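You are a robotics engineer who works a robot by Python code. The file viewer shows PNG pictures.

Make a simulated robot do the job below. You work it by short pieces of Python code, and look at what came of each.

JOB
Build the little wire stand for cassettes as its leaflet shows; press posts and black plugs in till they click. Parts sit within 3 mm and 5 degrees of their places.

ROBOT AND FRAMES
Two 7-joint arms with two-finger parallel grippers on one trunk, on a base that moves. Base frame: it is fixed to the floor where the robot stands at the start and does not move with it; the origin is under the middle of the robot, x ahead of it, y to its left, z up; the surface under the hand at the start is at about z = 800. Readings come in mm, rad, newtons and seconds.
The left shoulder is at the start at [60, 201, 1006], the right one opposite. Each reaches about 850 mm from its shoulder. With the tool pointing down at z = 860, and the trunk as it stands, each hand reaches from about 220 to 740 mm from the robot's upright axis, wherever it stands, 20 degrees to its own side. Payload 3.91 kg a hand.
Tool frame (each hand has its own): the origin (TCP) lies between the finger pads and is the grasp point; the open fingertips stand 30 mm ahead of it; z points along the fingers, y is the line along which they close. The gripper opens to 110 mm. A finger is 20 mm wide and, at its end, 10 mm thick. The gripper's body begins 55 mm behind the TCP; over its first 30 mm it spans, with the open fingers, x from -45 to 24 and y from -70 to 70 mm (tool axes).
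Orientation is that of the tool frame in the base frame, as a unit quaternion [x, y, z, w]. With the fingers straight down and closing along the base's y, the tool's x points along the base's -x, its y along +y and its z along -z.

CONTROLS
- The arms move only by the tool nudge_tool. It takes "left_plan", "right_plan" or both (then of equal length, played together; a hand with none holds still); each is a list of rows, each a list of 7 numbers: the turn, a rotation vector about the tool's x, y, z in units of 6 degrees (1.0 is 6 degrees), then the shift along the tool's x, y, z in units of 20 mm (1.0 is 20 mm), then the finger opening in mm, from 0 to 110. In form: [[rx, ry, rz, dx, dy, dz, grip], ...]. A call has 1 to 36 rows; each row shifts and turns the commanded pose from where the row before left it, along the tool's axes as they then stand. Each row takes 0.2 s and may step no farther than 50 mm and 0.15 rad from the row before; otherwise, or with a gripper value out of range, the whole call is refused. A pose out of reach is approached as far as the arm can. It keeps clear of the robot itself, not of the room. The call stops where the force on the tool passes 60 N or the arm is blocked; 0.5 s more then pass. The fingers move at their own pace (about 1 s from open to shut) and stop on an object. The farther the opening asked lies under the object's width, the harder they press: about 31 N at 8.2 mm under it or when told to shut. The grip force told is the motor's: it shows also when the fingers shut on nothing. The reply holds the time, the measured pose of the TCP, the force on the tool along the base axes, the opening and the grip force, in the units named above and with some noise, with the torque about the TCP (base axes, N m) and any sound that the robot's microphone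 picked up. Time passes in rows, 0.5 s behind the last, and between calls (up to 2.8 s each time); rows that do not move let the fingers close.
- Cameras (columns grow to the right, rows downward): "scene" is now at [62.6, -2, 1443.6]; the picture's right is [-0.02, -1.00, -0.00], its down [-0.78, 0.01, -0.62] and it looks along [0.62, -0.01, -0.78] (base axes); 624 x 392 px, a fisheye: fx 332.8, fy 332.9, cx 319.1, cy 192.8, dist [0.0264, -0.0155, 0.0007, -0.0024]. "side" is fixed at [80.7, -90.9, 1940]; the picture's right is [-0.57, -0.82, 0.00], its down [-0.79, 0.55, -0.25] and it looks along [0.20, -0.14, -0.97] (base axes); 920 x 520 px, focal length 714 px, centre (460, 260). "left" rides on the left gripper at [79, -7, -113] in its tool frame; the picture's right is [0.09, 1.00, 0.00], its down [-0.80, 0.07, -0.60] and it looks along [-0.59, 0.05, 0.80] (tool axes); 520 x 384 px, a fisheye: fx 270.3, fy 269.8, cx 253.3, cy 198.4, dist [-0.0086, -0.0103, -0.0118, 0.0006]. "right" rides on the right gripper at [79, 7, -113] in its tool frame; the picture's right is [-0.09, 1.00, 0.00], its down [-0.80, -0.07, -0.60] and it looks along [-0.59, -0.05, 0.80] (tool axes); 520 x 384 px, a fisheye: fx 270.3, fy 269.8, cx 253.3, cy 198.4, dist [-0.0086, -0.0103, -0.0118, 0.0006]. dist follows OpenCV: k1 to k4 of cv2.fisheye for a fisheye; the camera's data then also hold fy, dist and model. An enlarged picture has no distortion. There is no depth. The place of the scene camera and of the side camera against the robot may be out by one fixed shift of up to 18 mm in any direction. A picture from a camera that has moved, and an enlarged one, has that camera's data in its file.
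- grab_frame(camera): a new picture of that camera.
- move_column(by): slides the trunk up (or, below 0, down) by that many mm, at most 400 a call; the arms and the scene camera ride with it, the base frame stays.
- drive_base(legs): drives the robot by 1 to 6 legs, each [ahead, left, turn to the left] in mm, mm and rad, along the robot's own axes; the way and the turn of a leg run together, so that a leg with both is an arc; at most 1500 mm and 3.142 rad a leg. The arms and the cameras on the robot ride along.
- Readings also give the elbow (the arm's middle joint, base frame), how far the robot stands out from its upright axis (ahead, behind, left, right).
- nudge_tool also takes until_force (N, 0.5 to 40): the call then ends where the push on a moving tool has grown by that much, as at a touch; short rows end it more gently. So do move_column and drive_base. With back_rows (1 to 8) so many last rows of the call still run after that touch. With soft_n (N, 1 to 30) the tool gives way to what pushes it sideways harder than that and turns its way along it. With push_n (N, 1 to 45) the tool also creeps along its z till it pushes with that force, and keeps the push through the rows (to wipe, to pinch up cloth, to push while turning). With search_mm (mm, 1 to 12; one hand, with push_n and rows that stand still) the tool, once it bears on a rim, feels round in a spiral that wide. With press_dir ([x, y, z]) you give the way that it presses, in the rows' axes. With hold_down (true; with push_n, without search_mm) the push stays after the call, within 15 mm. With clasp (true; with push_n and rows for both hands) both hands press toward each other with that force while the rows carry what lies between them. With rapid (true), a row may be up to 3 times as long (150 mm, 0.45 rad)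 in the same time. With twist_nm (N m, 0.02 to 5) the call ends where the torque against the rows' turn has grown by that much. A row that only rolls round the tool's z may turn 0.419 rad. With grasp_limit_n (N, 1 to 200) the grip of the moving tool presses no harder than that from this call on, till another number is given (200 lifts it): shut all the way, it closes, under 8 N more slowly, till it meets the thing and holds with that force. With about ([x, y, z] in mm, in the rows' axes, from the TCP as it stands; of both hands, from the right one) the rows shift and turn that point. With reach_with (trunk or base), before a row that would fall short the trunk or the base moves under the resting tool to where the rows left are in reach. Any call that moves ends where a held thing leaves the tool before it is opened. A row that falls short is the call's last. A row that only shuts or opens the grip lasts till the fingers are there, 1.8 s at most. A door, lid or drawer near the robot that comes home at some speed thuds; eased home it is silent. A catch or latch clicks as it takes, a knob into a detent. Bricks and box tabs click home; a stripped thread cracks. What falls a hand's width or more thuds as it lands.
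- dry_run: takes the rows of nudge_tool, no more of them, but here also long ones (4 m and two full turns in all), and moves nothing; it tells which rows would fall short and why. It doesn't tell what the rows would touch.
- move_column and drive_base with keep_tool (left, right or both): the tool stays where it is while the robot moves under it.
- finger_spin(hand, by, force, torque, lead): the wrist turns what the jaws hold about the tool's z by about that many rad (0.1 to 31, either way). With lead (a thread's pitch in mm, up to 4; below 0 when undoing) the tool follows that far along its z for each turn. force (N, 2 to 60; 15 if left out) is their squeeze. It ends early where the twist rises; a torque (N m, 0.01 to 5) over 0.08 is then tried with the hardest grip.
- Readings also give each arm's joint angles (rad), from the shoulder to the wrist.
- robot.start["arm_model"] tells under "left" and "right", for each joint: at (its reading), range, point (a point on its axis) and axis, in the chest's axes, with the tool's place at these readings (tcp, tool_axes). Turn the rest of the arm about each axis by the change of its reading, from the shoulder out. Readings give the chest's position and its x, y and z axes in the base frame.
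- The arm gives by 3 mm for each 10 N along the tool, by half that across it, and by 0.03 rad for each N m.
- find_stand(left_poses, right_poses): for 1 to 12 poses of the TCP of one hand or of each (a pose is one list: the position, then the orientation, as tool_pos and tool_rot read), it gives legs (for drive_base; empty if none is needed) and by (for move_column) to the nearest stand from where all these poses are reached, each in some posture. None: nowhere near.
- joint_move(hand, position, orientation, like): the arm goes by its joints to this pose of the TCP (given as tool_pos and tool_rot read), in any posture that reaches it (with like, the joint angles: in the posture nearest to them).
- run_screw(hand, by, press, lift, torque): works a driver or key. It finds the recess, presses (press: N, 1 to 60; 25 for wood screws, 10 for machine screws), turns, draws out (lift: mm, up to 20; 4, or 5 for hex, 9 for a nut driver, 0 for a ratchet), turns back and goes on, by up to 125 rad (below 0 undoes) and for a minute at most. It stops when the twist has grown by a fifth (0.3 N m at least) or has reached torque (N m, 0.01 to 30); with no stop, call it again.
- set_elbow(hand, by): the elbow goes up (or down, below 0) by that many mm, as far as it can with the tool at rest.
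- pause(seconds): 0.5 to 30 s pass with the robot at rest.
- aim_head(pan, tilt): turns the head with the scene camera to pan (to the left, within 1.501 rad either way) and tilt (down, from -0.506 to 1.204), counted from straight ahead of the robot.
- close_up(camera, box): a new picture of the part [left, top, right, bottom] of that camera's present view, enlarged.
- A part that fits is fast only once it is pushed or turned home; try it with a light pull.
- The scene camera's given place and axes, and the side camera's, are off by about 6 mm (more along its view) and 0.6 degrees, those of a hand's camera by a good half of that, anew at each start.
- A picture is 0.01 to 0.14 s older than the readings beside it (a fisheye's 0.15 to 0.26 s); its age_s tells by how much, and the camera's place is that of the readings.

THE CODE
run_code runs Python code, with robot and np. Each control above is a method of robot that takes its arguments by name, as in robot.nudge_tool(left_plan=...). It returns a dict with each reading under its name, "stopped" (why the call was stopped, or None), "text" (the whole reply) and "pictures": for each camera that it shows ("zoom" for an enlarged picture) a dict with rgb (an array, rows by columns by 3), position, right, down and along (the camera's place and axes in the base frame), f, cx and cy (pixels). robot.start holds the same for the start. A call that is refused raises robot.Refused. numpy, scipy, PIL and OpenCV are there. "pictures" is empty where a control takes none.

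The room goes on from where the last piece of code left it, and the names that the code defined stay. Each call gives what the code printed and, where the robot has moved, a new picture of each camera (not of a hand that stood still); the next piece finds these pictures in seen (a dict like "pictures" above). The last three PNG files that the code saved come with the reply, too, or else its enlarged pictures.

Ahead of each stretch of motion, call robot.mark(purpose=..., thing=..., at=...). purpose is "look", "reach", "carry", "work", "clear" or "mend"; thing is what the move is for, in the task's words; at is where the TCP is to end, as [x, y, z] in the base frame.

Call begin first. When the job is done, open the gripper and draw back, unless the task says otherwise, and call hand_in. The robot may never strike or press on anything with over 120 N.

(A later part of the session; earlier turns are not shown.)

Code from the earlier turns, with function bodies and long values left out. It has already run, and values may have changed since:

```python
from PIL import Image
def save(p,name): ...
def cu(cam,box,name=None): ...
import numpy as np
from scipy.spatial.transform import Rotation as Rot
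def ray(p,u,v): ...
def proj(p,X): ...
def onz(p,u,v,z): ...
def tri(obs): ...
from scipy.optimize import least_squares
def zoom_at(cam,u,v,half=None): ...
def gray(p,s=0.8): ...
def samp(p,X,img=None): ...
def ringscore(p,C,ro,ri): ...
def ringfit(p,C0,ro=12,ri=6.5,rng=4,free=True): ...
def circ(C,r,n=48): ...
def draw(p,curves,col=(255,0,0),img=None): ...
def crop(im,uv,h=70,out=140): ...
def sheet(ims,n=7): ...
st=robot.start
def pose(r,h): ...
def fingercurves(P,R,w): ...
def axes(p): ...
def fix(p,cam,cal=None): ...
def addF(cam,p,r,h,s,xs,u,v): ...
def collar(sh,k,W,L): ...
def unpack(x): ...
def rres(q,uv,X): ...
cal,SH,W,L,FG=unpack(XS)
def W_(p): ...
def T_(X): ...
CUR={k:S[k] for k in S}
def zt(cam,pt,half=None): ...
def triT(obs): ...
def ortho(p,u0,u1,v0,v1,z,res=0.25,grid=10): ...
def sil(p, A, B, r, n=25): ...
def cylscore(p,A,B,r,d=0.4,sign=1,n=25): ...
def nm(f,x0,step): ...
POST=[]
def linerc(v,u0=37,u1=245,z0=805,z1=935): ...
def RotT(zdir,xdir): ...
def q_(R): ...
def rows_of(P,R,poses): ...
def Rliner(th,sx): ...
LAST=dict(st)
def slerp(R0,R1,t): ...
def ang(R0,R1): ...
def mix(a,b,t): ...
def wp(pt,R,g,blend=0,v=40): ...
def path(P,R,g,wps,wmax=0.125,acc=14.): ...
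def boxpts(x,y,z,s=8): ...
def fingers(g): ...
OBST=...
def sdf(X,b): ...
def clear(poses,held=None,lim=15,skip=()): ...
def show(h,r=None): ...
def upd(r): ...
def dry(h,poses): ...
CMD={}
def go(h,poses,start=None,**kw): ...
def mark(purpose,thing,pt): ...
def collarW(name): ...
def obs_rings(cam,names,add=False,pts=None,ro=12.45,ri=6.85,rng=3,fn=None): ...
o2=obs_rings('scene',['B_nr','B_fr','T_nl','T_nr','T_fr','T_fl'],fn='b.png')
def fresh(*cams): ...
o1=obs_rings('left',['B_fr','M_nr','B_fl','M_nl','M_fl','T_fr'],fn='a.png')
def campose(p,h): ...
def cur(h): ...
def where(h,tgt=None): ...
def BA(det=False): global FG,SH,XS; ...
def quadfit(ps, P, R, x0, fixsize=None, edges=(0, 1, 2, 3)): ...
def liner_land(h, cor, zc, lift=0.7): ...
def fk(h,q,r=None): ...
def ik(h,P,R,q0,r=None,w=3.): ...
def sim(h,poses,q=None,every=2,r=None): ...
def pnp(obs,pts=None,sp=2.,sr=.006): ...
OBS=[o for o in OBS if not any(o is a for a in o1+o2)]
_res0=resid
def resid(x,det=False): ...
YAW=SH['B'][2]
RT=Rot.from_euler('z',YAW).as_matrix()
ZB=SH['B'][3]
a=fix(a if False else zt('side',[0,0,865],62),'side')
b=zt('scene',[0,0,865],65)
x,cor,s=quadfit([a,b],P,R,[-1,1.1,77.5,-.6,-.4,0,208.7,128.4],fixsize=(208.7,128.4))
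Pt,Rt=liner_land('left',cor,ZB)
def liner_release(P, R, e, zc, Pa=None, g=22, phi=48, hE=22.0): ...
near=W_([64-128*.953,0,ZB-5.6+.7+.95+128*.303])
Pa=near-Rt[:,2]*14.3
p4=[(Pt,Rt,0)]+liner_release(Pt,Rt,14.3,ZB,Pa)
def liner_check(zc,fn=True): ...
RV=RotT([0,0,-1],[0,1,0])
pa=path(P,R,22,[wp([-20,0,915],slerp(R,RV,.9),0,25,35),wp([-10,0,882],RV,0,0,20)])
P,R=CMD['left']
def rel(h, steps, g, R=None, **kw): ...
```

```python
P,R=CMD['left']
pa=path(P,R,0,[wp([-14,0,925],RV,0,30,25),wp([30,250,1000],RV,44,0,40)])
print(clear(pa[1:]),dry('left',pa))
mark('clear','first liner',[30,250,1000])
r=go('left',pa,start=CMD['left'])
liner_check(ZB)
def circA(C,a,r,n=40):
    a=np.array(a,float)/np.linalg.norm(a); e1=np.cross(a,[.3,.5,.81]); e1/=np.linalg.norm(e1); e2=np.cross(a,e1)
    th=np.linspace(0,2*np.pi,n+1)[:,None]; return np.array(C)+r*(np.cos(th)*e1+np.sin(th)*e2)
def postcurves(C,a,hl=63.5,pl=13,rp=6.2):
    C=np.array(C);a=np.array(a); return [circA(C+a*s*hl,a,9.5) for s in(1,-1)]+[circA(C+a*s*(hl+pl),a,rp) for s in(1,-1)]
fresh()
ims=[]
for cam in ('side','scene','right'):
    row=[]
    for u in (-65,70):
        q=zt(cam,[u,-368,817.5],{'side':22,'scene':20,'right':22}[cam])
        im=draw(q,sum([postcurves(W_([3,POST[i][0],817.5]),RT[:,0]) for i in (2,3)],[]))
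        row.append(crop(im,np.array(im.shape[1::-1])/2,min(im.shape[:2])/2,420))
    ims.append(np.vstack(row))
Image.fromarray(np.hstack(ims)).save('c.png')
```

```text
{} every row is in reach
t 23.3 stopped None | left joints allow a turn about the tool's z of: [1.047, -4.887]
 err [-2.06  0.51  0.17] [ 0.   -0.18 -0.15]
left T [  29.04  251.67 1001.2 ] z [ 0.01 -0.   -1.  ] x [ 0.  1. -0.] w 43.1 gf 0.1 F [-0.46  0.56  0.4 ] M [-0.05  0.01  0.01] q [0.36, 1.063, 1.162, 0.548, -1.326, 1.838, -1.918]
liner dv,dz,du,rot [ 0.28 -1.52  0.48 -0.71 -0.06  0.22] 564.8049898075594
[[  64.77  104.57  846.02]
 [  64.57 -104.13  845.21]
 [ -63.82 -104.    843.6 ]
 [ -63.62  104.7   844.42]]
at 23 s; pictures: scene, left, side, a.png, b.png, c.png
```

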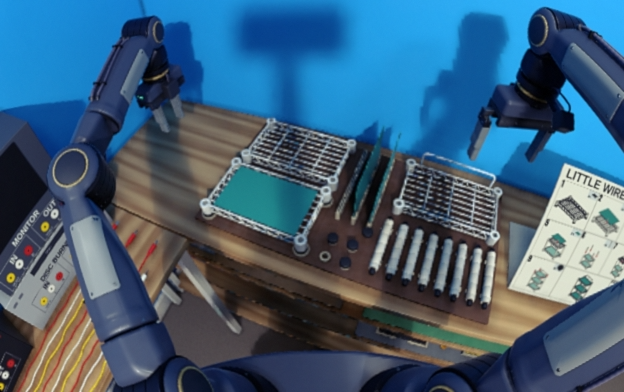

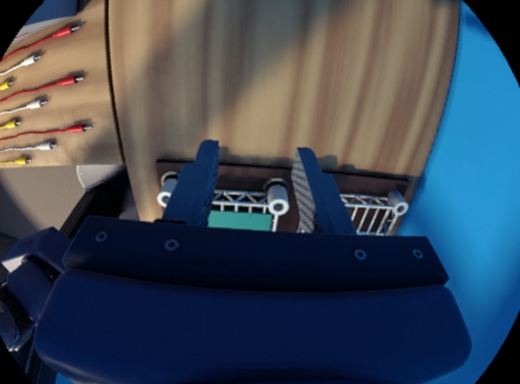

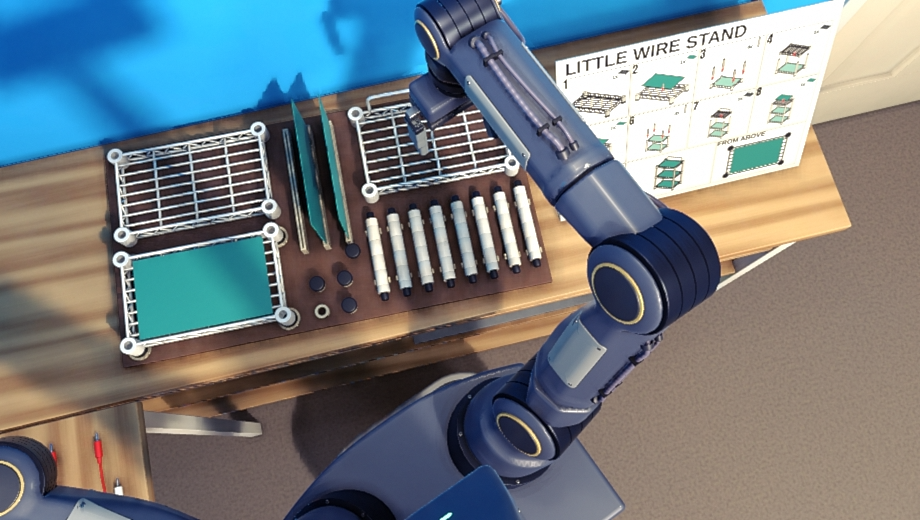

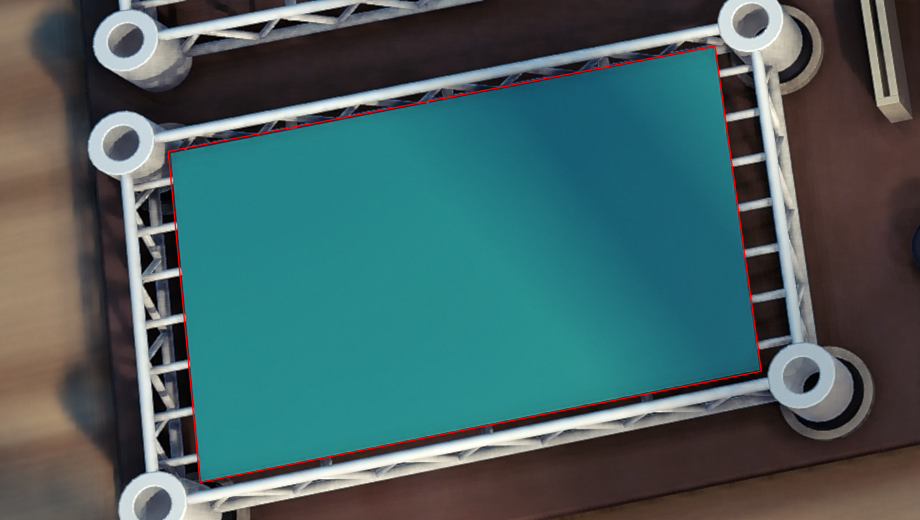

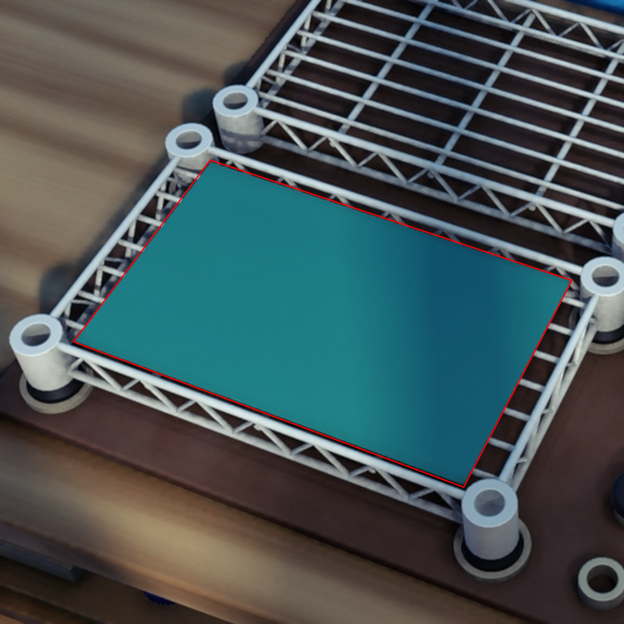

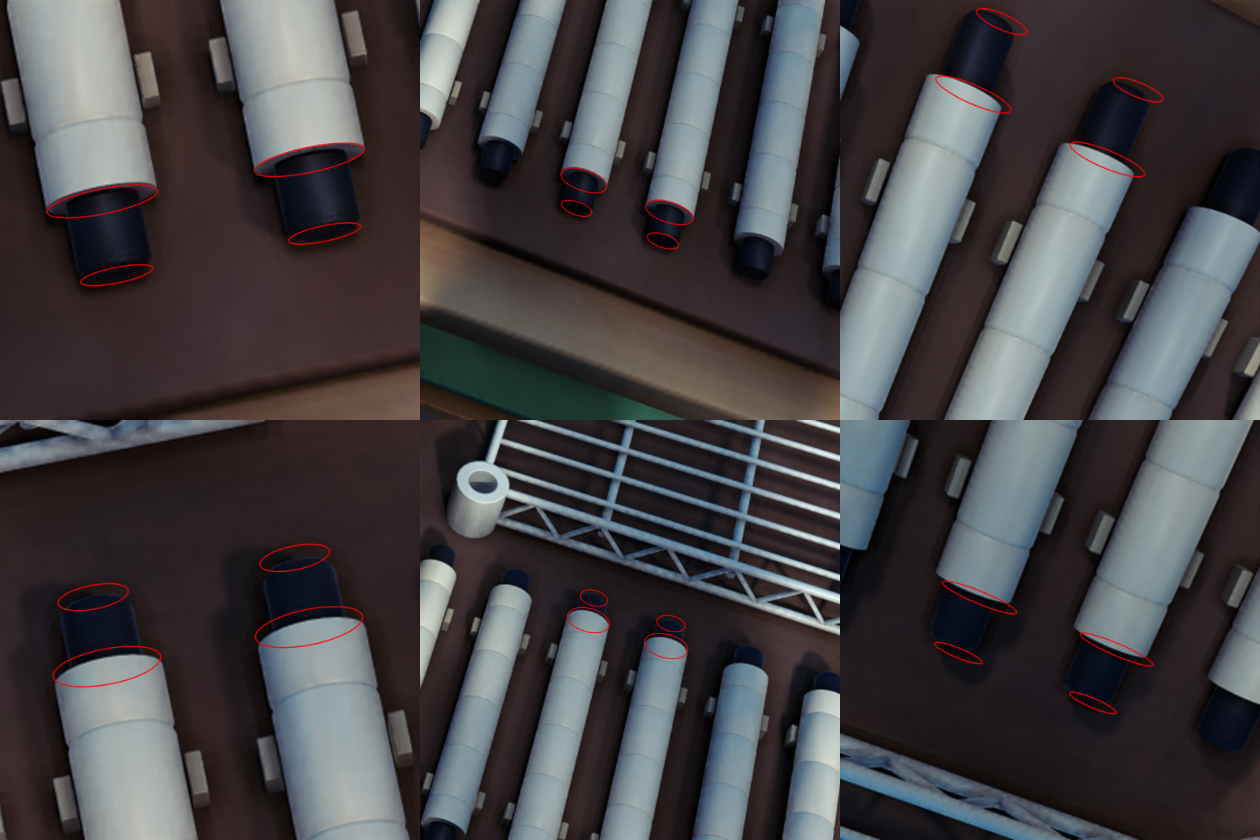

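```python
del OBST['L1']
TP=np.radians(40); SG_=26.4; UG=12.
def Rpick(t=TP): return RotT([-np.sin(t),0,-np.cos(t)],[-np.cos(t),0,np.sin(t)])
def Rins(az,t=TP): a=np.radians(az); return RotT([np.cos(t)*np.cos(a),np.cos(t)*np.sin(a),-np.sin(t)],[-np.sin(t)*np.cos(a),-np.sin(t)*np.sin(a),-np.cos(t)])
def wpc(pt,R,g,b=0,v=40,s=SG_): return dict(P=W_(pt)-R[:,2]*s,R=R,g=g,b=b,v=v)   # waypoint for the grip point
def postpts(t=TP,ug=UG,s=SG_):
    n=np.array([np.cos(t),0,np.sin(t)]); C=np.array([0,0,s])+n*(ug-2.4)
    return np.vstack([circA(C+n*l,n,9.5 if abs(l)<64 else 6.4,10) for l in list(np.linspace(-63,63,15))+[-75.3,75.3]])
PV=[p[0] for p in POST]
HOLE={'fl':(70,120),'fr':(70,-120),'nl':(-70,120),'nr':(-70,-120)}
def carry_post(P,R,i,k,az,zc,g=0,t=TP,ug=UG,gap=6):
    Rp,Ri=Rpick(t),Rins(az,t); hu,hv=HOLE[k]; zh=zc+gap+ug+72.9
    return path(P,R,g,[wpc([ug,PV[i],865],Rp,g,25,22),wpc([-50,(PV[i]-200)/2,zh-5],slerp(Rp,Ri,.5),g,70),wpc([hu-25,hv-35,zh+25],Ri,g,25),wpc([hu,hv,zh],Ri,g,0,20)])
P,R=pose(st,'right'); CMD['right']=(P,R)
pr=path(P,R,110,[wpc([UG,PV[2],875],Rpick(),25.5,30),wpc([UG,PV[2],838],Rpick(),25.5,0,20)])
pg=path(*pr[-1][:2],25.5,[wpc([UG,PV[2],817.5],Rpick(),25.5,0,12)])
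print(len(pr),clear(pr+pg,lim=12))
for i,k in ((2,'fl'),(3,'fr'),(4,'nl'),(5,'nr')):
    w=wpc([UG,PV[i],817.5],Rpick(),0)
    pc=carry_post(w['P'],w['R'],i,k,55,ZB); w2=wpc([*HOLE[k],ZB+72.5],Rins(55),0)
    print(k,len(pc),clear(pc[2:]+[(w2['P'],w2['R'],20)],postpts(),20,skip=('p%d'%i,)))
    print(dry('right',pr+[(w['P'],w['R'],20)]+pc+[(w2['P'],w2['R'],20)]))
    sim('right',pr+[(w['P'],w['R'],20)]+pc+[(w2['P'],w2['R'],20)],every=len(pr))
```

```text
11 {('fing', 'p1'): (1.0, 13), ('fing', 'p2'): (3.2, 11), ('fing', 'p3'): (1.0, 13), ('fing', 'bench'): (2.3, 13)}
fl 22 {('body', 'L3'): (18.1, 2), ('held', 'B'): (-12.0, 20)}
every row is in reach
0 [-0.16  0.15 -0.19  1.47 -0.32  1.54  0.  ] 0.0 elbow [-201. -549. 1322.]
11 [-0.    0.83 -0.22  1.54  0.02  1.41  0.31] 0.0 elbow [ -32. -445. 1221.]
22 [-0.44  0.27 -0.03  2.04 -0.27  0.73  0.43] 0.0 elbow [-186. -510. 1325.]
33 [-0.77  1.02 -0.2   1.27 -0.67  0.24  0.64] 0.0 elbow [-151. -271. 1240.]
34 [-0.78  1.06 -0.24  1.29 -0.67  0.19  0.67] 0.0 elbow [-154. -262. 1233.]
fr 20 {('fing', 'L2'): (16.8, 12), ('held', 'L2'): (10.9, 12), ('held', 'B'): (-12.0, 18)}
every row is in reach
0 [-0.16  0.15 -0.19  1.47 -0.32  1.54  0.  ] 0.0 elbow [-201. -549. 1322.]
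11 [ 0.05  0.79 -0.24  1.57 -0.01  1.4   0.25] 0.0 elbow [ -34. -462. 1226.]
22 [-0.33  0.14 -0.03  2.13 -0.25  0.73  0.29] 0.0 elbow [-211. -547. 1325.]
32 [-0.62  0.55 -0.38  2.05 -0.56 -0.19  0.28] 0.0 elbow [-158. -418. 1312.]
nl 23 {('held', 'B'): (-12.0, 21)}
every row is in reach
0 [-0.16  0.15 -0.19  1.47 -0.32  1.54  0.  ] 0.0 elbow [-201. -549. 1322.]
11 [ 0.1   0.75 -0.27  1.6  -0.05  1.4   0.19] 0.0 elbow [ -37. -479. 1229.]
22 [-0.37  0.14  0.01  2.15 -0.26  0.75  0.41] 0.0 elbow [-210. -544. 1326.]
33 [-1.17  0.96 -0.37  1.55 -1.04  0.23  1.32] 0.0 elbow [-259. -269. 1275.]
35 [-1.2   1.03 -0.44  1.54 -1.04  0.16  1.38] 0.0 elbow [-270. -252. 1262.]
nr 20 {('held', 'B'): (-12.0, 18)}
every row is in reach
0 [-0.16  0.15 -0.19  1.47 -0.32  1.54  0.  ] 0.0 elbow [-201. -549. 1322.]
11 [ 0.16  0.73 -0.3   1.61 -0.08  1.4   0.12] 0.0 elbow [ -40. -494. 1231.]
22 [-0.27  0.02  0.    2.24 -0.25  0.74  0.27] 0.0 elbow [-240. -575. 1324.]
32 [-0.44  0.45  0.28  2.37 -2.29  0.53  2.18] 0.0 elbow [-150. -461. 1313.]
at 23 s; pictures: scene, side
```

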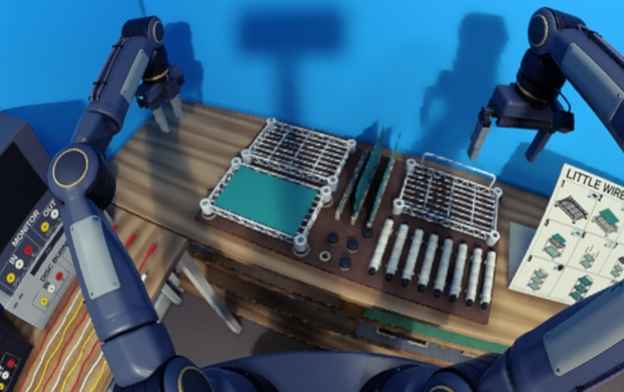

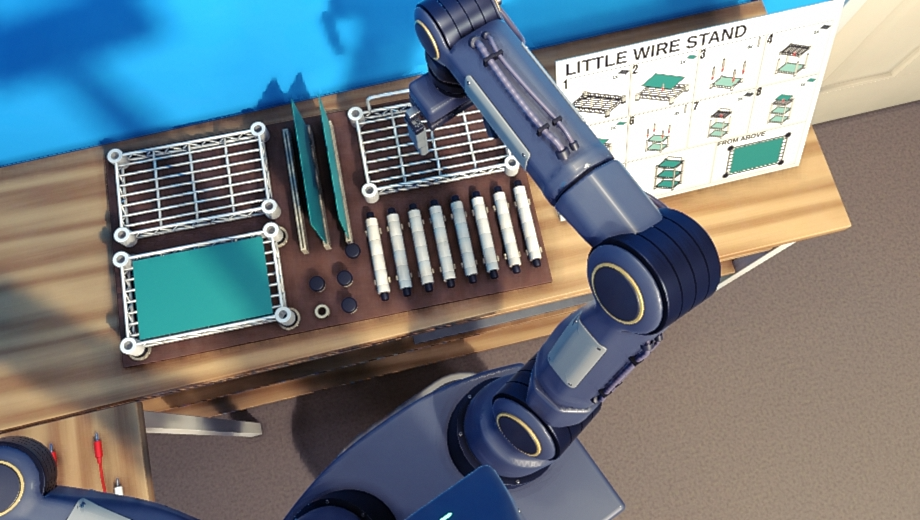

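```python
def endq(h,poses,q=None,r=None):
    q=np.array(LAST[h+'_joint angles']) if q is None else q
    for P,R,g in poses: q,e=ik(h,P,R,q,r)
    return q,e,T_(fk(h,q,r)[2][3]).round()
print('left elbow',T_(LAST['left_elbow']))
for i,k in ((2,'fl'),(3,'fr'),(4,'nl'),(5,'nr')):
  for az in (5,25,80):
    w=wpc([UG,PV[i],817.5],Rpick(),0)
    pc=carry_post(w['P'],w['R'],i,k,az,ZB); w2=wpc([*HOLE[k],ZB+72.5],Rins(az),0)
    pp=pr+[(w['P'],w['R'],20)]+pc+[(w2['P'],w2['R'],20)]
    print(k,az,*endq('right',pp[::2]+pp[-1:]),dry('right',pp)[:110],{a:b for a,b in clear(pc[4:]+pp[-1:],postpts(),20,skip=('p%d'%i,)).items() if a!=('held','B')})
```

```text
left elbow [-256.51  152.24 1123.4 ]
fl 5 [-0.95  1.4  -0.31  0.72 -0.83  1.08  1.51] 0.004434164875219228 [-207. -179. 1154.] every row is in reach {('body', 'L3'): (18.2, 0)}
fl 25 [-0.95  1.21 -0.32  1.08 -0.93  0.66  1.4 ] 0.0058803902803737885 [-201. -214. 1206.] every row is in reach {('body', 'L3'): (19.8, 0)}
fl 80 [-0.35  1.06  0.29  1.21 -0.25  0.32 -0.44] 0.002737251325456933 [ -51. -327. 1195.] every row is in reach {('body', 'L3'): (16.4, 0)}
fr 5 [-0.9   0.77 -0.29  1.86 -1.42  0.77  2.09] 1.021032169445162e-05 [-193. -332. 1298.] every row is in reach {('held', 'L2'): (12.7, 9)}
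fr 25 [-0.72  0.63 -0.18  2.02 -1.85  0.56  2.12] 0.023167387474179377 [-164. -385. 1307.] every row is in reach {('held', 'L2'): (11.9, 9)}
fr 80 [ 0.25  0.6   0.51  1.89  0.3   0.21 -1.25] 7.961076613006992e-06 [ -65. -527. 1251.] every row is in reach {('held', 'L2'): (8.9, 12), ('fing', 'L2'): (13.8, 12)}
nl 5 [-1.15  1.33 -0.17  0.93 -0.94  1.21  1.76] 6.270543533261701e-07 [-269. -185. 1184.] right hand would fall short: row 30, 31, 32, 33, 34, 35 (row 30: the arm would meet the other arm; short by 14 {}
nl 25 [-1.14  1.15 -0.17  1.27 -1.1   0.84  1.72] 2.6759554312821036e-06 [-258. -221. 1231.] right hand would fall short: row 32, 33, 34, 35 (row 32: the arm would meet the other arm; short by 7.0 mm and {}
nl 80 [-0.73  0.93  0.02  1.56 -0.34  0.06 -0.  ] 0.003990401343473914 [-144. -301. 1258.] every row is in reach {}
nr 5 [-1.05  0.73 -0.01  2.02 -1.33  1.07  2.31] 3.8065089764369164e-06 [-225. -337. 1309.] every row is in reach {}
nr 25 [-0.89  0.6   0.09  2.22 -1.67  0.89  2.28] 0.012107439407130422 [-197. -383. 1318.] every row is in reach {}
nr 80 [ 0.1   0.46  0.58  2.3   0.29 -0.12 -1.01] 1.741515905072451e-05 [-108. -521. 1286.] every row is in reach {}
at 23 s; pictures: scene, side
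```

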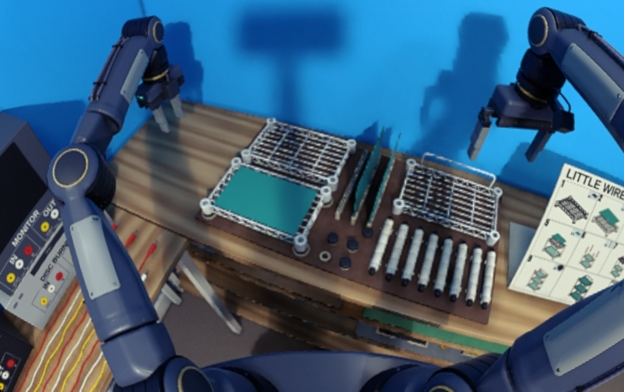

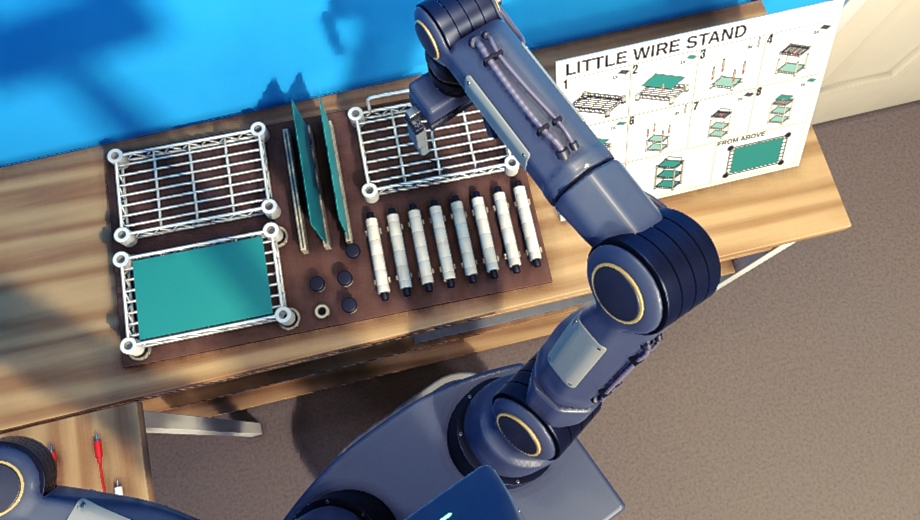

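```python
mark('reach','first post',T_(pg[-1][0]))
r=go('right',pr,start=CMD['right'])
def handpnp(h,names,pts=None,rng=4,fn=None):
    fresh(h); o=obs_rings(h,names,pts=pts,rng=rng,fn=fn); o=[a for a in o if a['sc']>9]
    x,e=pnp(o,pts); print('pnp',x[:3]@RT,np.degrees(x[3:])@RT,'res',round(e,2)); return x
fresh(); P,R=where('right')
q=zt('right',T_(P+R@[0,0,30]),70)
cs=fingercurves(P,R,LAST['right_width'])+sum([postcurves(W_([2.4,PV[i],817.5]),RT[:,0],62.9,12.4,6.4) for i in (1,2,3)],[])
Image.fromarray(draw(q,cs)).save('a.png')
q=zt('scene',T_(P+R@[0,0,30]),30); Image.fromarray(draw(q,cs)).save('b.png')
q=zt('side',T_(P+R@[0,0,30]),30); Image.fromarray(draw(q,cs)).save('c.png')
```

```text
t 26.2 stopped None | right joints allow a turn about the tool's z of: [3.491, -4.189]
 err [-1.83  1.73  1.44] [-0.01 -0.14  0.01]
right T [  28.01 -347.26  859.5 ] z [-0.64  0.   -0.77] x [-0.77  0.    0.64] w 26.0 gf 0.0 F [-0.26  0.1   0.3 ] M [-0.02  0.01  0.03] q [-0.019, 0.771, -0.216, 1.548, 0.021, 1.45, 0.33]
right at [  27.14 -348.09  859.66] z [-0.641, -0.0, -0.768] x [-0.768, -0.0, 0.641] err [-1.83  1.73  1.44] [-0.01 -0.14  0.01]
at 26 s; pictures: scene, right, side, a.png, b.png, c.png
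```

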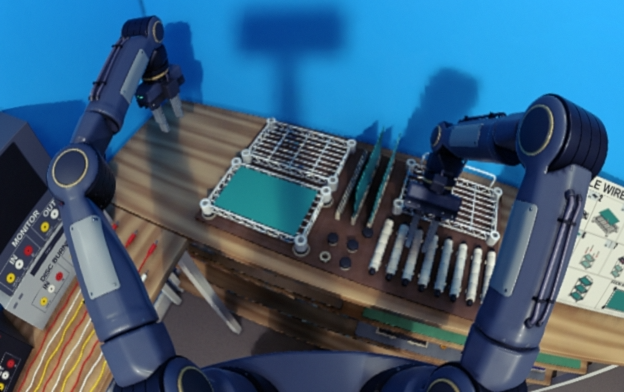

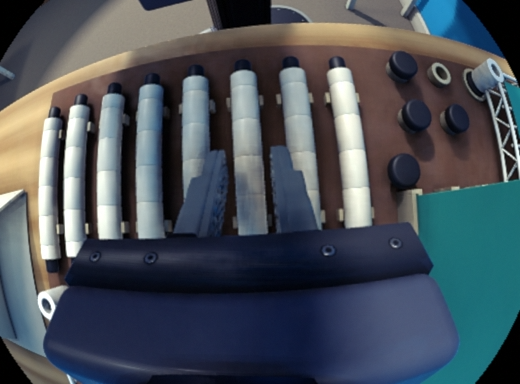

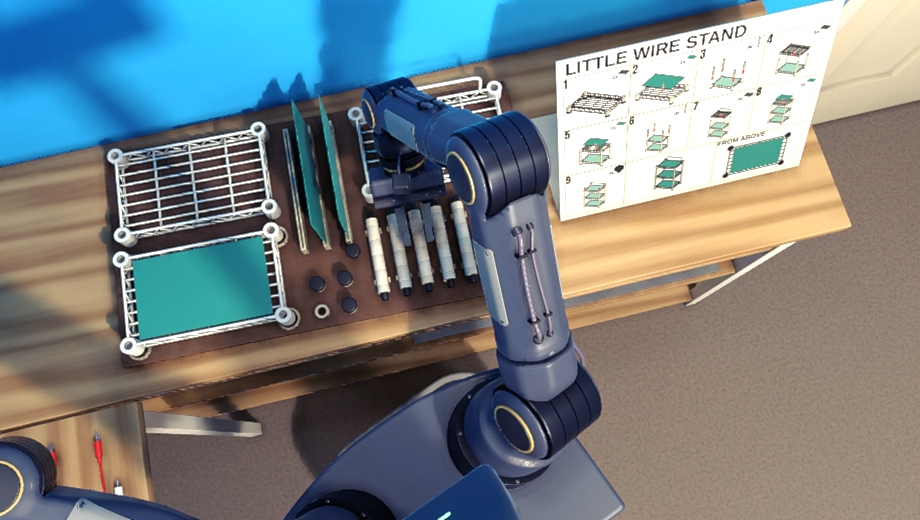

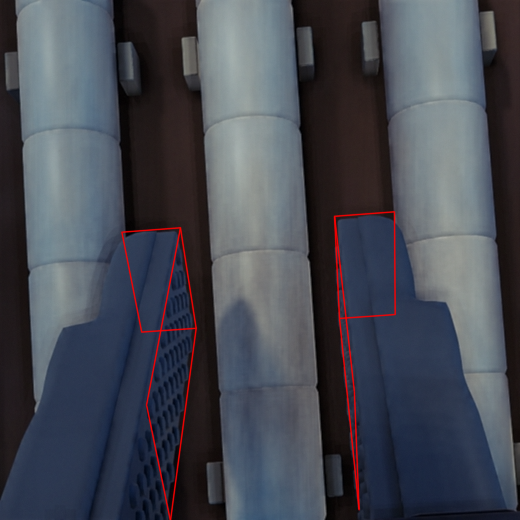

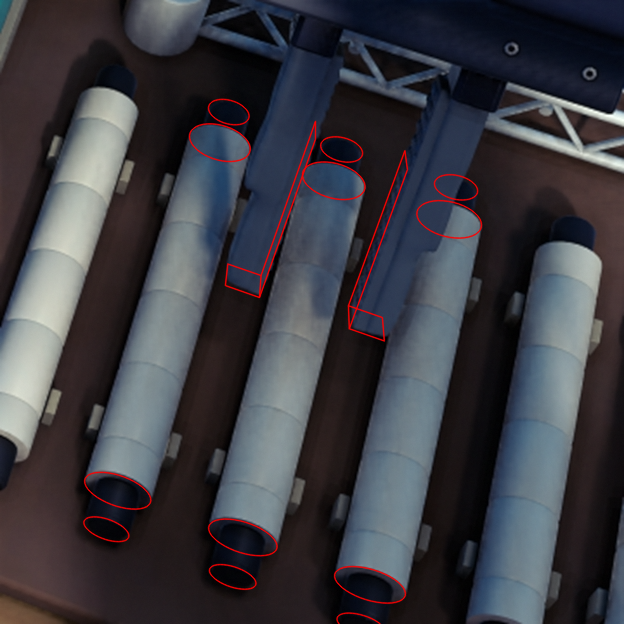

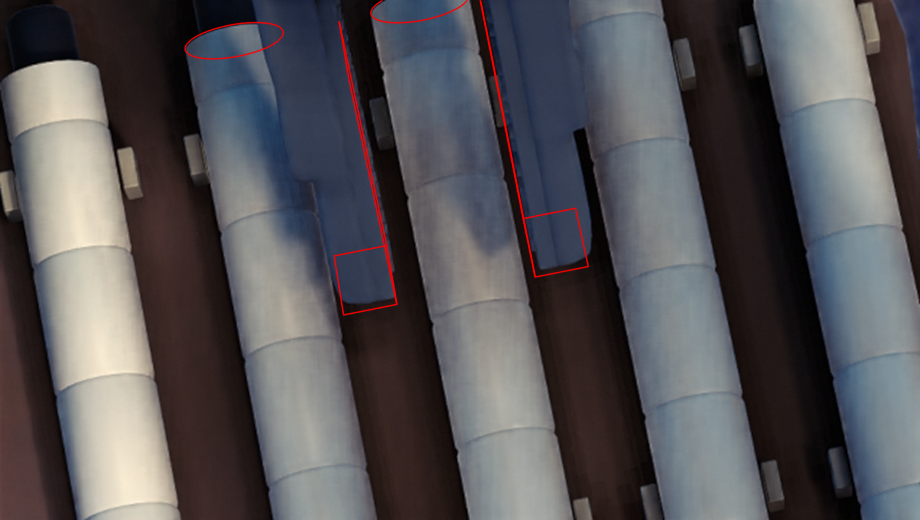

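```python
def moved(p,x,piv):
    Q=Rot.from_rotvec(x[3:]).as_matrix(); d=dict(p); d['position']=piv+Q@(np.array(p['position'])-piv)+x[:3]
    for k in ('right','down','along'): d[k]=Q@np.array(p[k])
    return d
def findedges(p,X,N,pol=1,rng=2.,thr=6,step=.1):
    # X points, N outward normals; pol=1: brighter inside
    N=np.broadcast_to(N,X.shape); ts=np.arange(-rng,rng+1e-6,step)
    uv=proj(p,X); H,Wd=p['rgb'].shape[:2]
    ok=(uv[:,0]>12)&(uv[:,0]<Wd-12)&(uv[:,1]>12)&(uv[:,1]<H-12)
    mmpx=1/np.maximum(np.linalg.norm(proj(p,X+N*.1)-uv,axis=1)*10,1e-3); d=(1.3*mmpx)[:,None,None]
    Y=X[:,None]+N[:,None]*ts[None,:,None]
    g=samp(p,Y-N[:,None]*d)-samp(p,Y+N[:,None]*d); g=np.abs(g) if pol==0 else g*pol
    j=g.argmax(1); ok&=(g.max(1)>thr)&(j>0)&(j<len(ts)-1)
    Ye=X+N*ts[j][:,None]; uve=proj(p,Ye); n2=proj(p,X+N*.1)-uv; n2/=np.linalg.norm(n2,axis=1)[:,None]+1e-12
    return ok,uve,n2
def arc(p,C,a,r,side=1,span=60,n=9):
    # part of a circle about axis a that faces the camera (side=1) or away
    a=np.array(a,float); w=np.array(p['position'])-C; w-=a*(w@a); w/=np.linalg.norm(w); s=np.cross(a,w)
    th=np.radians(np.linspace(-span,span,n))[:,None]; e=side*w*np.cos(th)+s*np.sin(th); return C+r*e,e
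def edgefit(ps,model,x0,prior,rngs=(3,1.2,.6),mv=None,verbose=False):
    # model(p,x)->list of (X,N,pol,tangent or None); mv(p,x)->camera
    x=np.array(x0,float); mv=mv or (lambda p,x:p)
    for p in ps: gray(p)
    for rng in rngs:
        E=[]
        for p in ps:
            q=mv(p,x); Ep=[]
            for X,N,pol in model(q,x):
                ok,uve,n2=findedges(q,X,N,pol,rng)
                t=np.gradient(proj(q,X),axis=0); t/=np.linalg.norm(t,axis=1)[:,None]+1e-12; n2=np.stack([-t[:,1],t[:,0]],1)
                Ep.append((ok,uve,n2,np.linalg.norm(X-q['position'],axis=1)/q['f']))
            E.append(Ep)
        def f(x):
            r=[]
            for p,Ep in zip(ps,E):
                q=mv(p,x)
                for (X,N,pol),(ok,uve,n2,sc) in zip(model(q,x),Ep): r.append((((proj(q,X)-uve)*n2).sum(1)*sc)[ok]/.12)
            return np.r_[np.concatenate(r),(x-x0)/prior]
        s=least_squares(f,x,x_scale=prior,loss='cauchy'); x=s.x
    res=s.fun[:-len(x)]; sd=np.sqrt(np.diag(np.linalg.inv(s.jac.T@s.jac)))
    return x,(len(res),int((np.abs(res)<2).sum()),round(float(np.median(np.abs(res))*.12),3)),sd
LYING=set(range(8)); PU=[2.4]*8
def lying_model(q,x=None):
    m=[]
    for i in LYING:
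        for X,N in sil(q,W_([-58,POST[i][0],817.5]),W_([40,POST[i][1],817.5]),9.5,20): m.append((X,N,1))
        X,e=arc(q,W_([PU[i]-62.9,POST[i][0],817.5]),RT[:,0],9.5); m.append((X,-RT[:,0],1))
    return m
def true_by_posts(h='right'):
    fresh(h); P,R=cur(h); c=T_(P+R@[0,0,26]); ps=[zt(h,[-25,c[1]+dv,817.5],62) for dv in (-70,0,70)]
    x,st_,sd=edgefit(ps,lying_model,np.zeros(6),np.array([2,2,2,.004,.004,.004]),mv=lambda p,x:moved(p,x,P))
    Pn=P+x[:3]; Rn=Rot.from_rotvec(x[3:]).as_matrix()@R
    print('true-reported',x[:3]@RT,np.degrees(x[3:])@RT,st_,sd[:3],'true-cmd',(Pn-CMD[h][0])@RT,np.degrees(Rot.from_matrix(Rn@CMD[h][1].T).as_rotvec()@RT))
    Image.fromarray(np.hstack([draw(moved(p,x,P),[m[0] for m in lying_model(moved(p,x,P))]) for p in ps])).save('a.png')
    return Pn,Rn
Pn,Rn=true_by_posts()
```

```text
true-reported [ 0.56 -0.58 -0.97] [ 0.18  0.04 -0.14] (286, 256, 0.005) [0.05 0.05 0.05] true-cmd [-1.28  1.15  0.47] [ 0.17 -0.09 -0.13]
at 26 s; pictures: a.png
```

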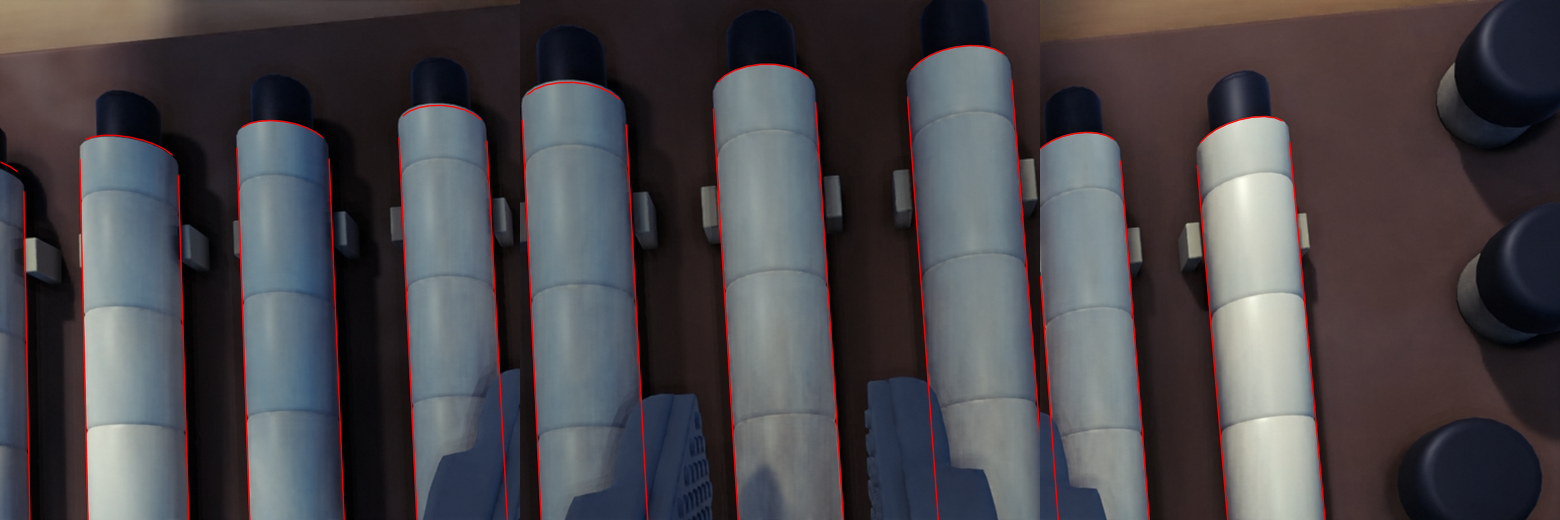

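```python
CMD['right']=(Pn,Rn)
pg=path(Pn,Rn,25.5,[wpc([UG,PV[2],817.5],Rpick(),25.5,0,12)])
r=go('right',pg,start=CMD['right'])
Pn,Rn=true_by_posts()
```

```text
t 27.2 stopped None | right joints allow a turn about the tool's z of: [3.491, -4.189]
 err [-0.91 -1.93  1.45] [ 0.04 -0.07  0.01]
right T [  29.84 -350.5   837.7 ] z [-0.64  0.   -0.77] x [-0.77  0.    0.64] w 26.0 gf 0.0 F [-0.27 -0.88 -0.8 ] M [0.01 0.03 0.01] q [0.0, 0.81, -0.218, 1.548, 0.017, 1.41, 0.312]
true-reported [0.32 0.13 0.44] [ 0.11 -0.01 -0.13] (257, 232, 0.005) [0.04 0.04 0.05] true-cmd [-0.59 -1.8   1.89] [ 0.15 -0.08 -0.12]
at 27 s; pictures: scene, right, side, a.png
```

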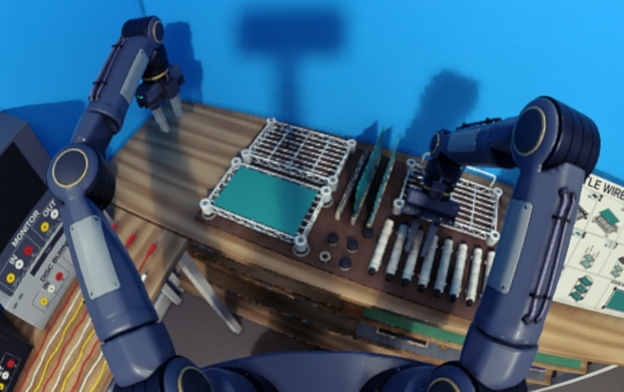

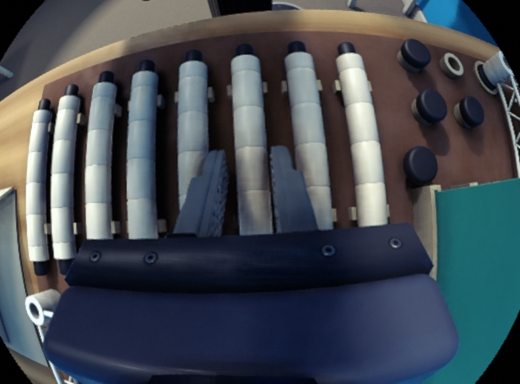

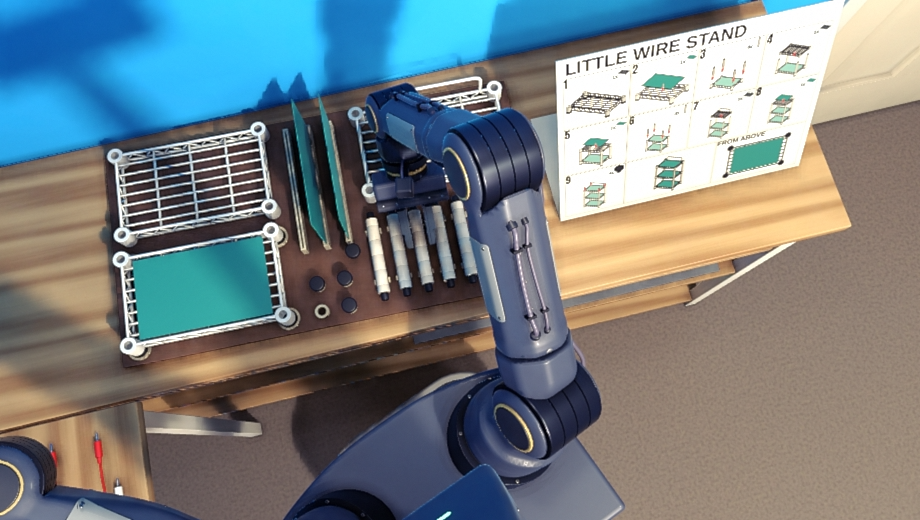

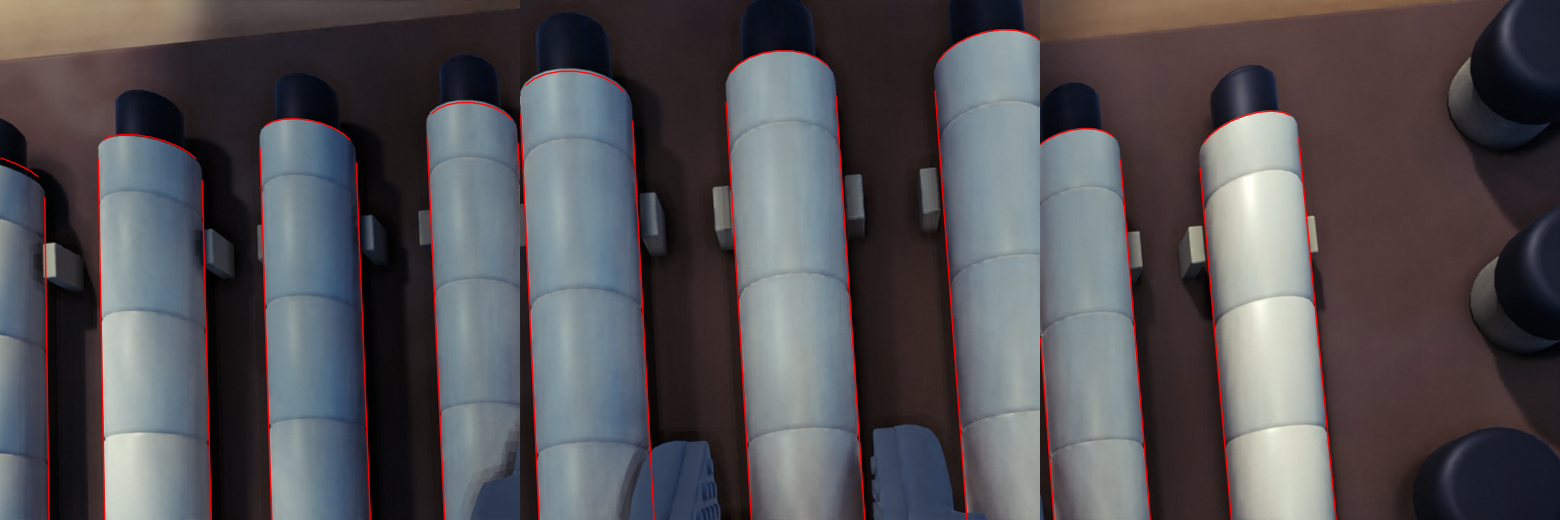

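```python
def carry_post(P,R,i,k,az,zc,g=0,t=TP,ug=UG,gap=5):
    Rp,Ri=Rpick(t),Rins(az,t); hu,hv=HOLE[k]; zh=zc+gap+ug+72.9
    app={'fl':(-25,-35),'fr':(-40,5),'nl':(-25,-30),'nr':(-15,-30)}[k]
    return path(P,R,g,[wpc([ug,PV[i],865],Rp,g,25,22),wpc([-55,(PV[i]-200)/2,zh],slerp(Rp,Ri,.5),g,70),wpc([hu+app[0],hv+app[1],zh+25],Ri,g,25),wpc([hu,hv,zh],Ri,g,0,20)])
w=wpc([UG,PV[2],817.5],Rpick(),0)
Pc=Pn+.8*(w['P']-Pn)
pc=carry_post(w['P'],w['R'],2,'fl',30,ZB)
print(clear(pc[2:],postpts(),15,skip=('p2',)))
mark('carry','first post',T_(pc[-1][0]))
off=w['P']-Pc
r=go('right',[(w['P'],w['R'],25.5),(w['P'],w['R'],0)]+pc,start=(Pn+off,CMD['right'][1]))
LYING.discard(2); del OBST['p2']
```

```text
{('held', 'B'): (5.4, 18)}
t 33.0 stopped None | right joints allow a turn about the tool's z of: [2.793, -4.363]
 err [ 1.39  2.56 -3.83] [-0.26  0.2  -0.19]
right T [ 52.94 111.71 955.  ] z [ 0.66  0.38 -0.65] x [-0.56 -0.32 -0.76] w 17.4 gf 30.9 F [ 0.34  0.47 -0.5 ] M [-0.02  0.02 -0.02] q [-0.929, 1.148, -0.291, 1.117, -0.923, 0.606, 1.302]
at 33 s; pictures: scene, right, side
```

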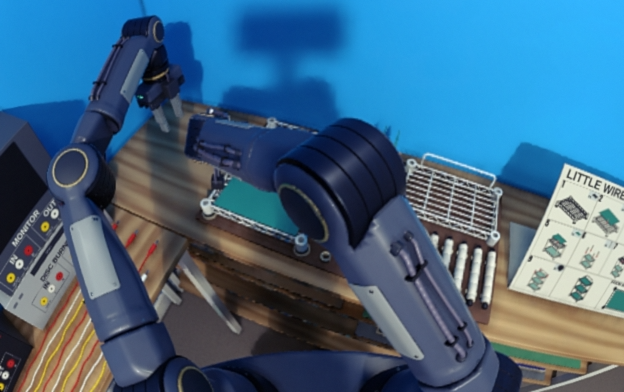

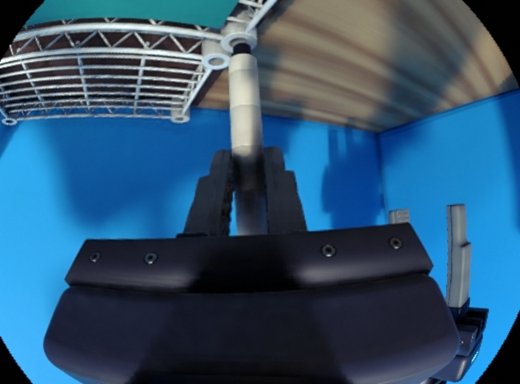

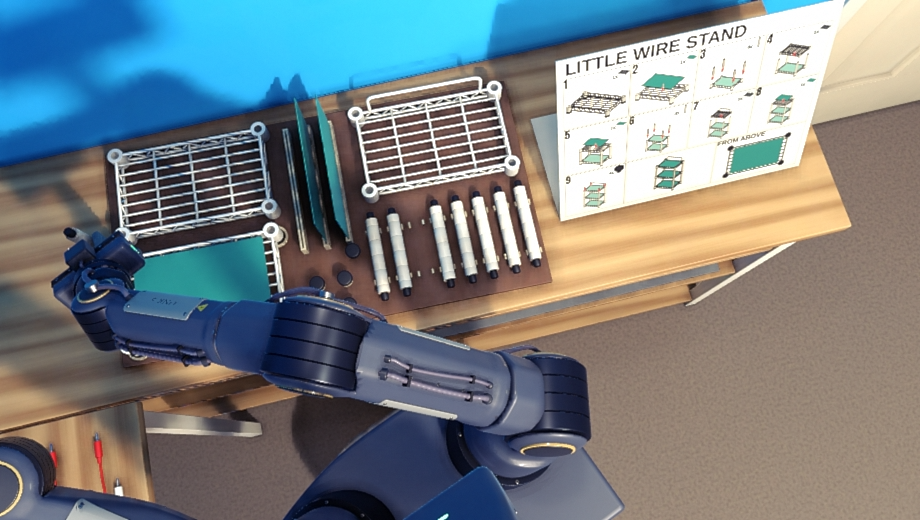

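```python
def ringmodel(q,C,ro=12.45,ri=6.85,n=25,a0=0,a1=360):
    th=np.radians(np.linspace(a0,a1,n)); e=np.stack([np.cos(th),np.sin(th),0*th],1)@RT.T
    return [(C+ro*e,e,0),(C+ri*e,e,-1)]
def held_post(h,t=TP,ug=UG,s=SG_,fn=None,lo=2,hi=55):
    # post pose in the tool frame: gives shoulder centre and down direction
    P,R=campose(CUR[h],h); n0=np.array([np.cos(t),0,np.sin(t)]); m0=np.array([-np.sin(t),0,np.cos(t)]); S0=np.array([0,0,s])+n0*(ug+60.5)
    def geo(x):
        n=n0+x[3]*m0+x[4]*np.array([0,1,0]); n/=np.linalg.norm(n); return S0+x[0]*n0+x[1]*m0+[0,x[2],0],n
    def model(q,x):
        Sx,n=geo(x); A=P+R@Sx; nn=R@n
        m=[(X,N,0) for X,N in sil(q,A-nn*lo,A-nn*hi,9.5,40)]
        X,e=arc(q,A,nn,9.5,n=15); m.append((X,nn,1)); return m
    ps=[zt(h,T_(P+R@(S0-n0*d)),40) for d in (5,38)]
    x,st_,sd=edgefit(ps,model,np.zeros(5),np.array([2,1.5,.7,.02,.008]),rngs=(3,1.2,.5))
    print('held',x[:3],np.degrees(x[3:]),st_,sd[:3])
    return geo(x),ps,model,x
fresh(); P,R=where('right')
(Sx,nx),ps,model,x=held_post('right')
A=P+R@Sx; nn=R@nx; print('shoulder',T_(A),'dir',np.degrees(nn@RT),'tip',T_(A+12.4*nn))
o=obs_rings('right',['B_fl','M_nl','M_fl','M_nr','M_fr'],rng=5,fn='b.png')
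cs=postcurves(A-62.9*nn,nn,62.9,12.4,6.4)+[circ(collarW('B_fl'),6.85),circ(collarW('B_fl'),12.45)]
Image.fromarray(np.hstack([draw(p,[m[0] for m in model(p,x)]+cs) for p in ps])).save('a.png')
q=zt('left',[70,120,860],30); q2=zt('side',[70,120,990],25)
Image.fromarray(np.hstack([draw(q,cs),draw(q2,cs)])).save('c.png')
```

```text
right at [ 53.88 112.45 952.97] z [0.662, 0.378, -0.647] x [-0.56, -0.323, -0.763] err [ 1.39  2.56 -3.83] [-0.26  0.2  -0.19]
held [ 0.05  1.22 -0.12] [ 0.4  -0.02] (130, 129, 0.002) [0.16 0.31 0.03]
shoulder [ 72.23 122.59 863.34] dir [  0.15  -0.08 -57.3 ] tip [ 72.26 122.57 850.94]
right B_fl d [-0.56 -0.76  0.  ] at [ 69.44 119.24 849.93] 10.0
right M_nl d [-0.69 -0.82  0.  ] at [114.34 119.28 837.84] 14.5
right M_fl d [-2.23 -1.19  0.  ] at [252.81 118.91 837.84] 11.7
M_nr out of view
right M_fr d [-2.99  1.49  0.  ] at [ 252.05 -118.42  837.84] 13.8
at 33 s; pictures: b.png, a.png, c.png
```

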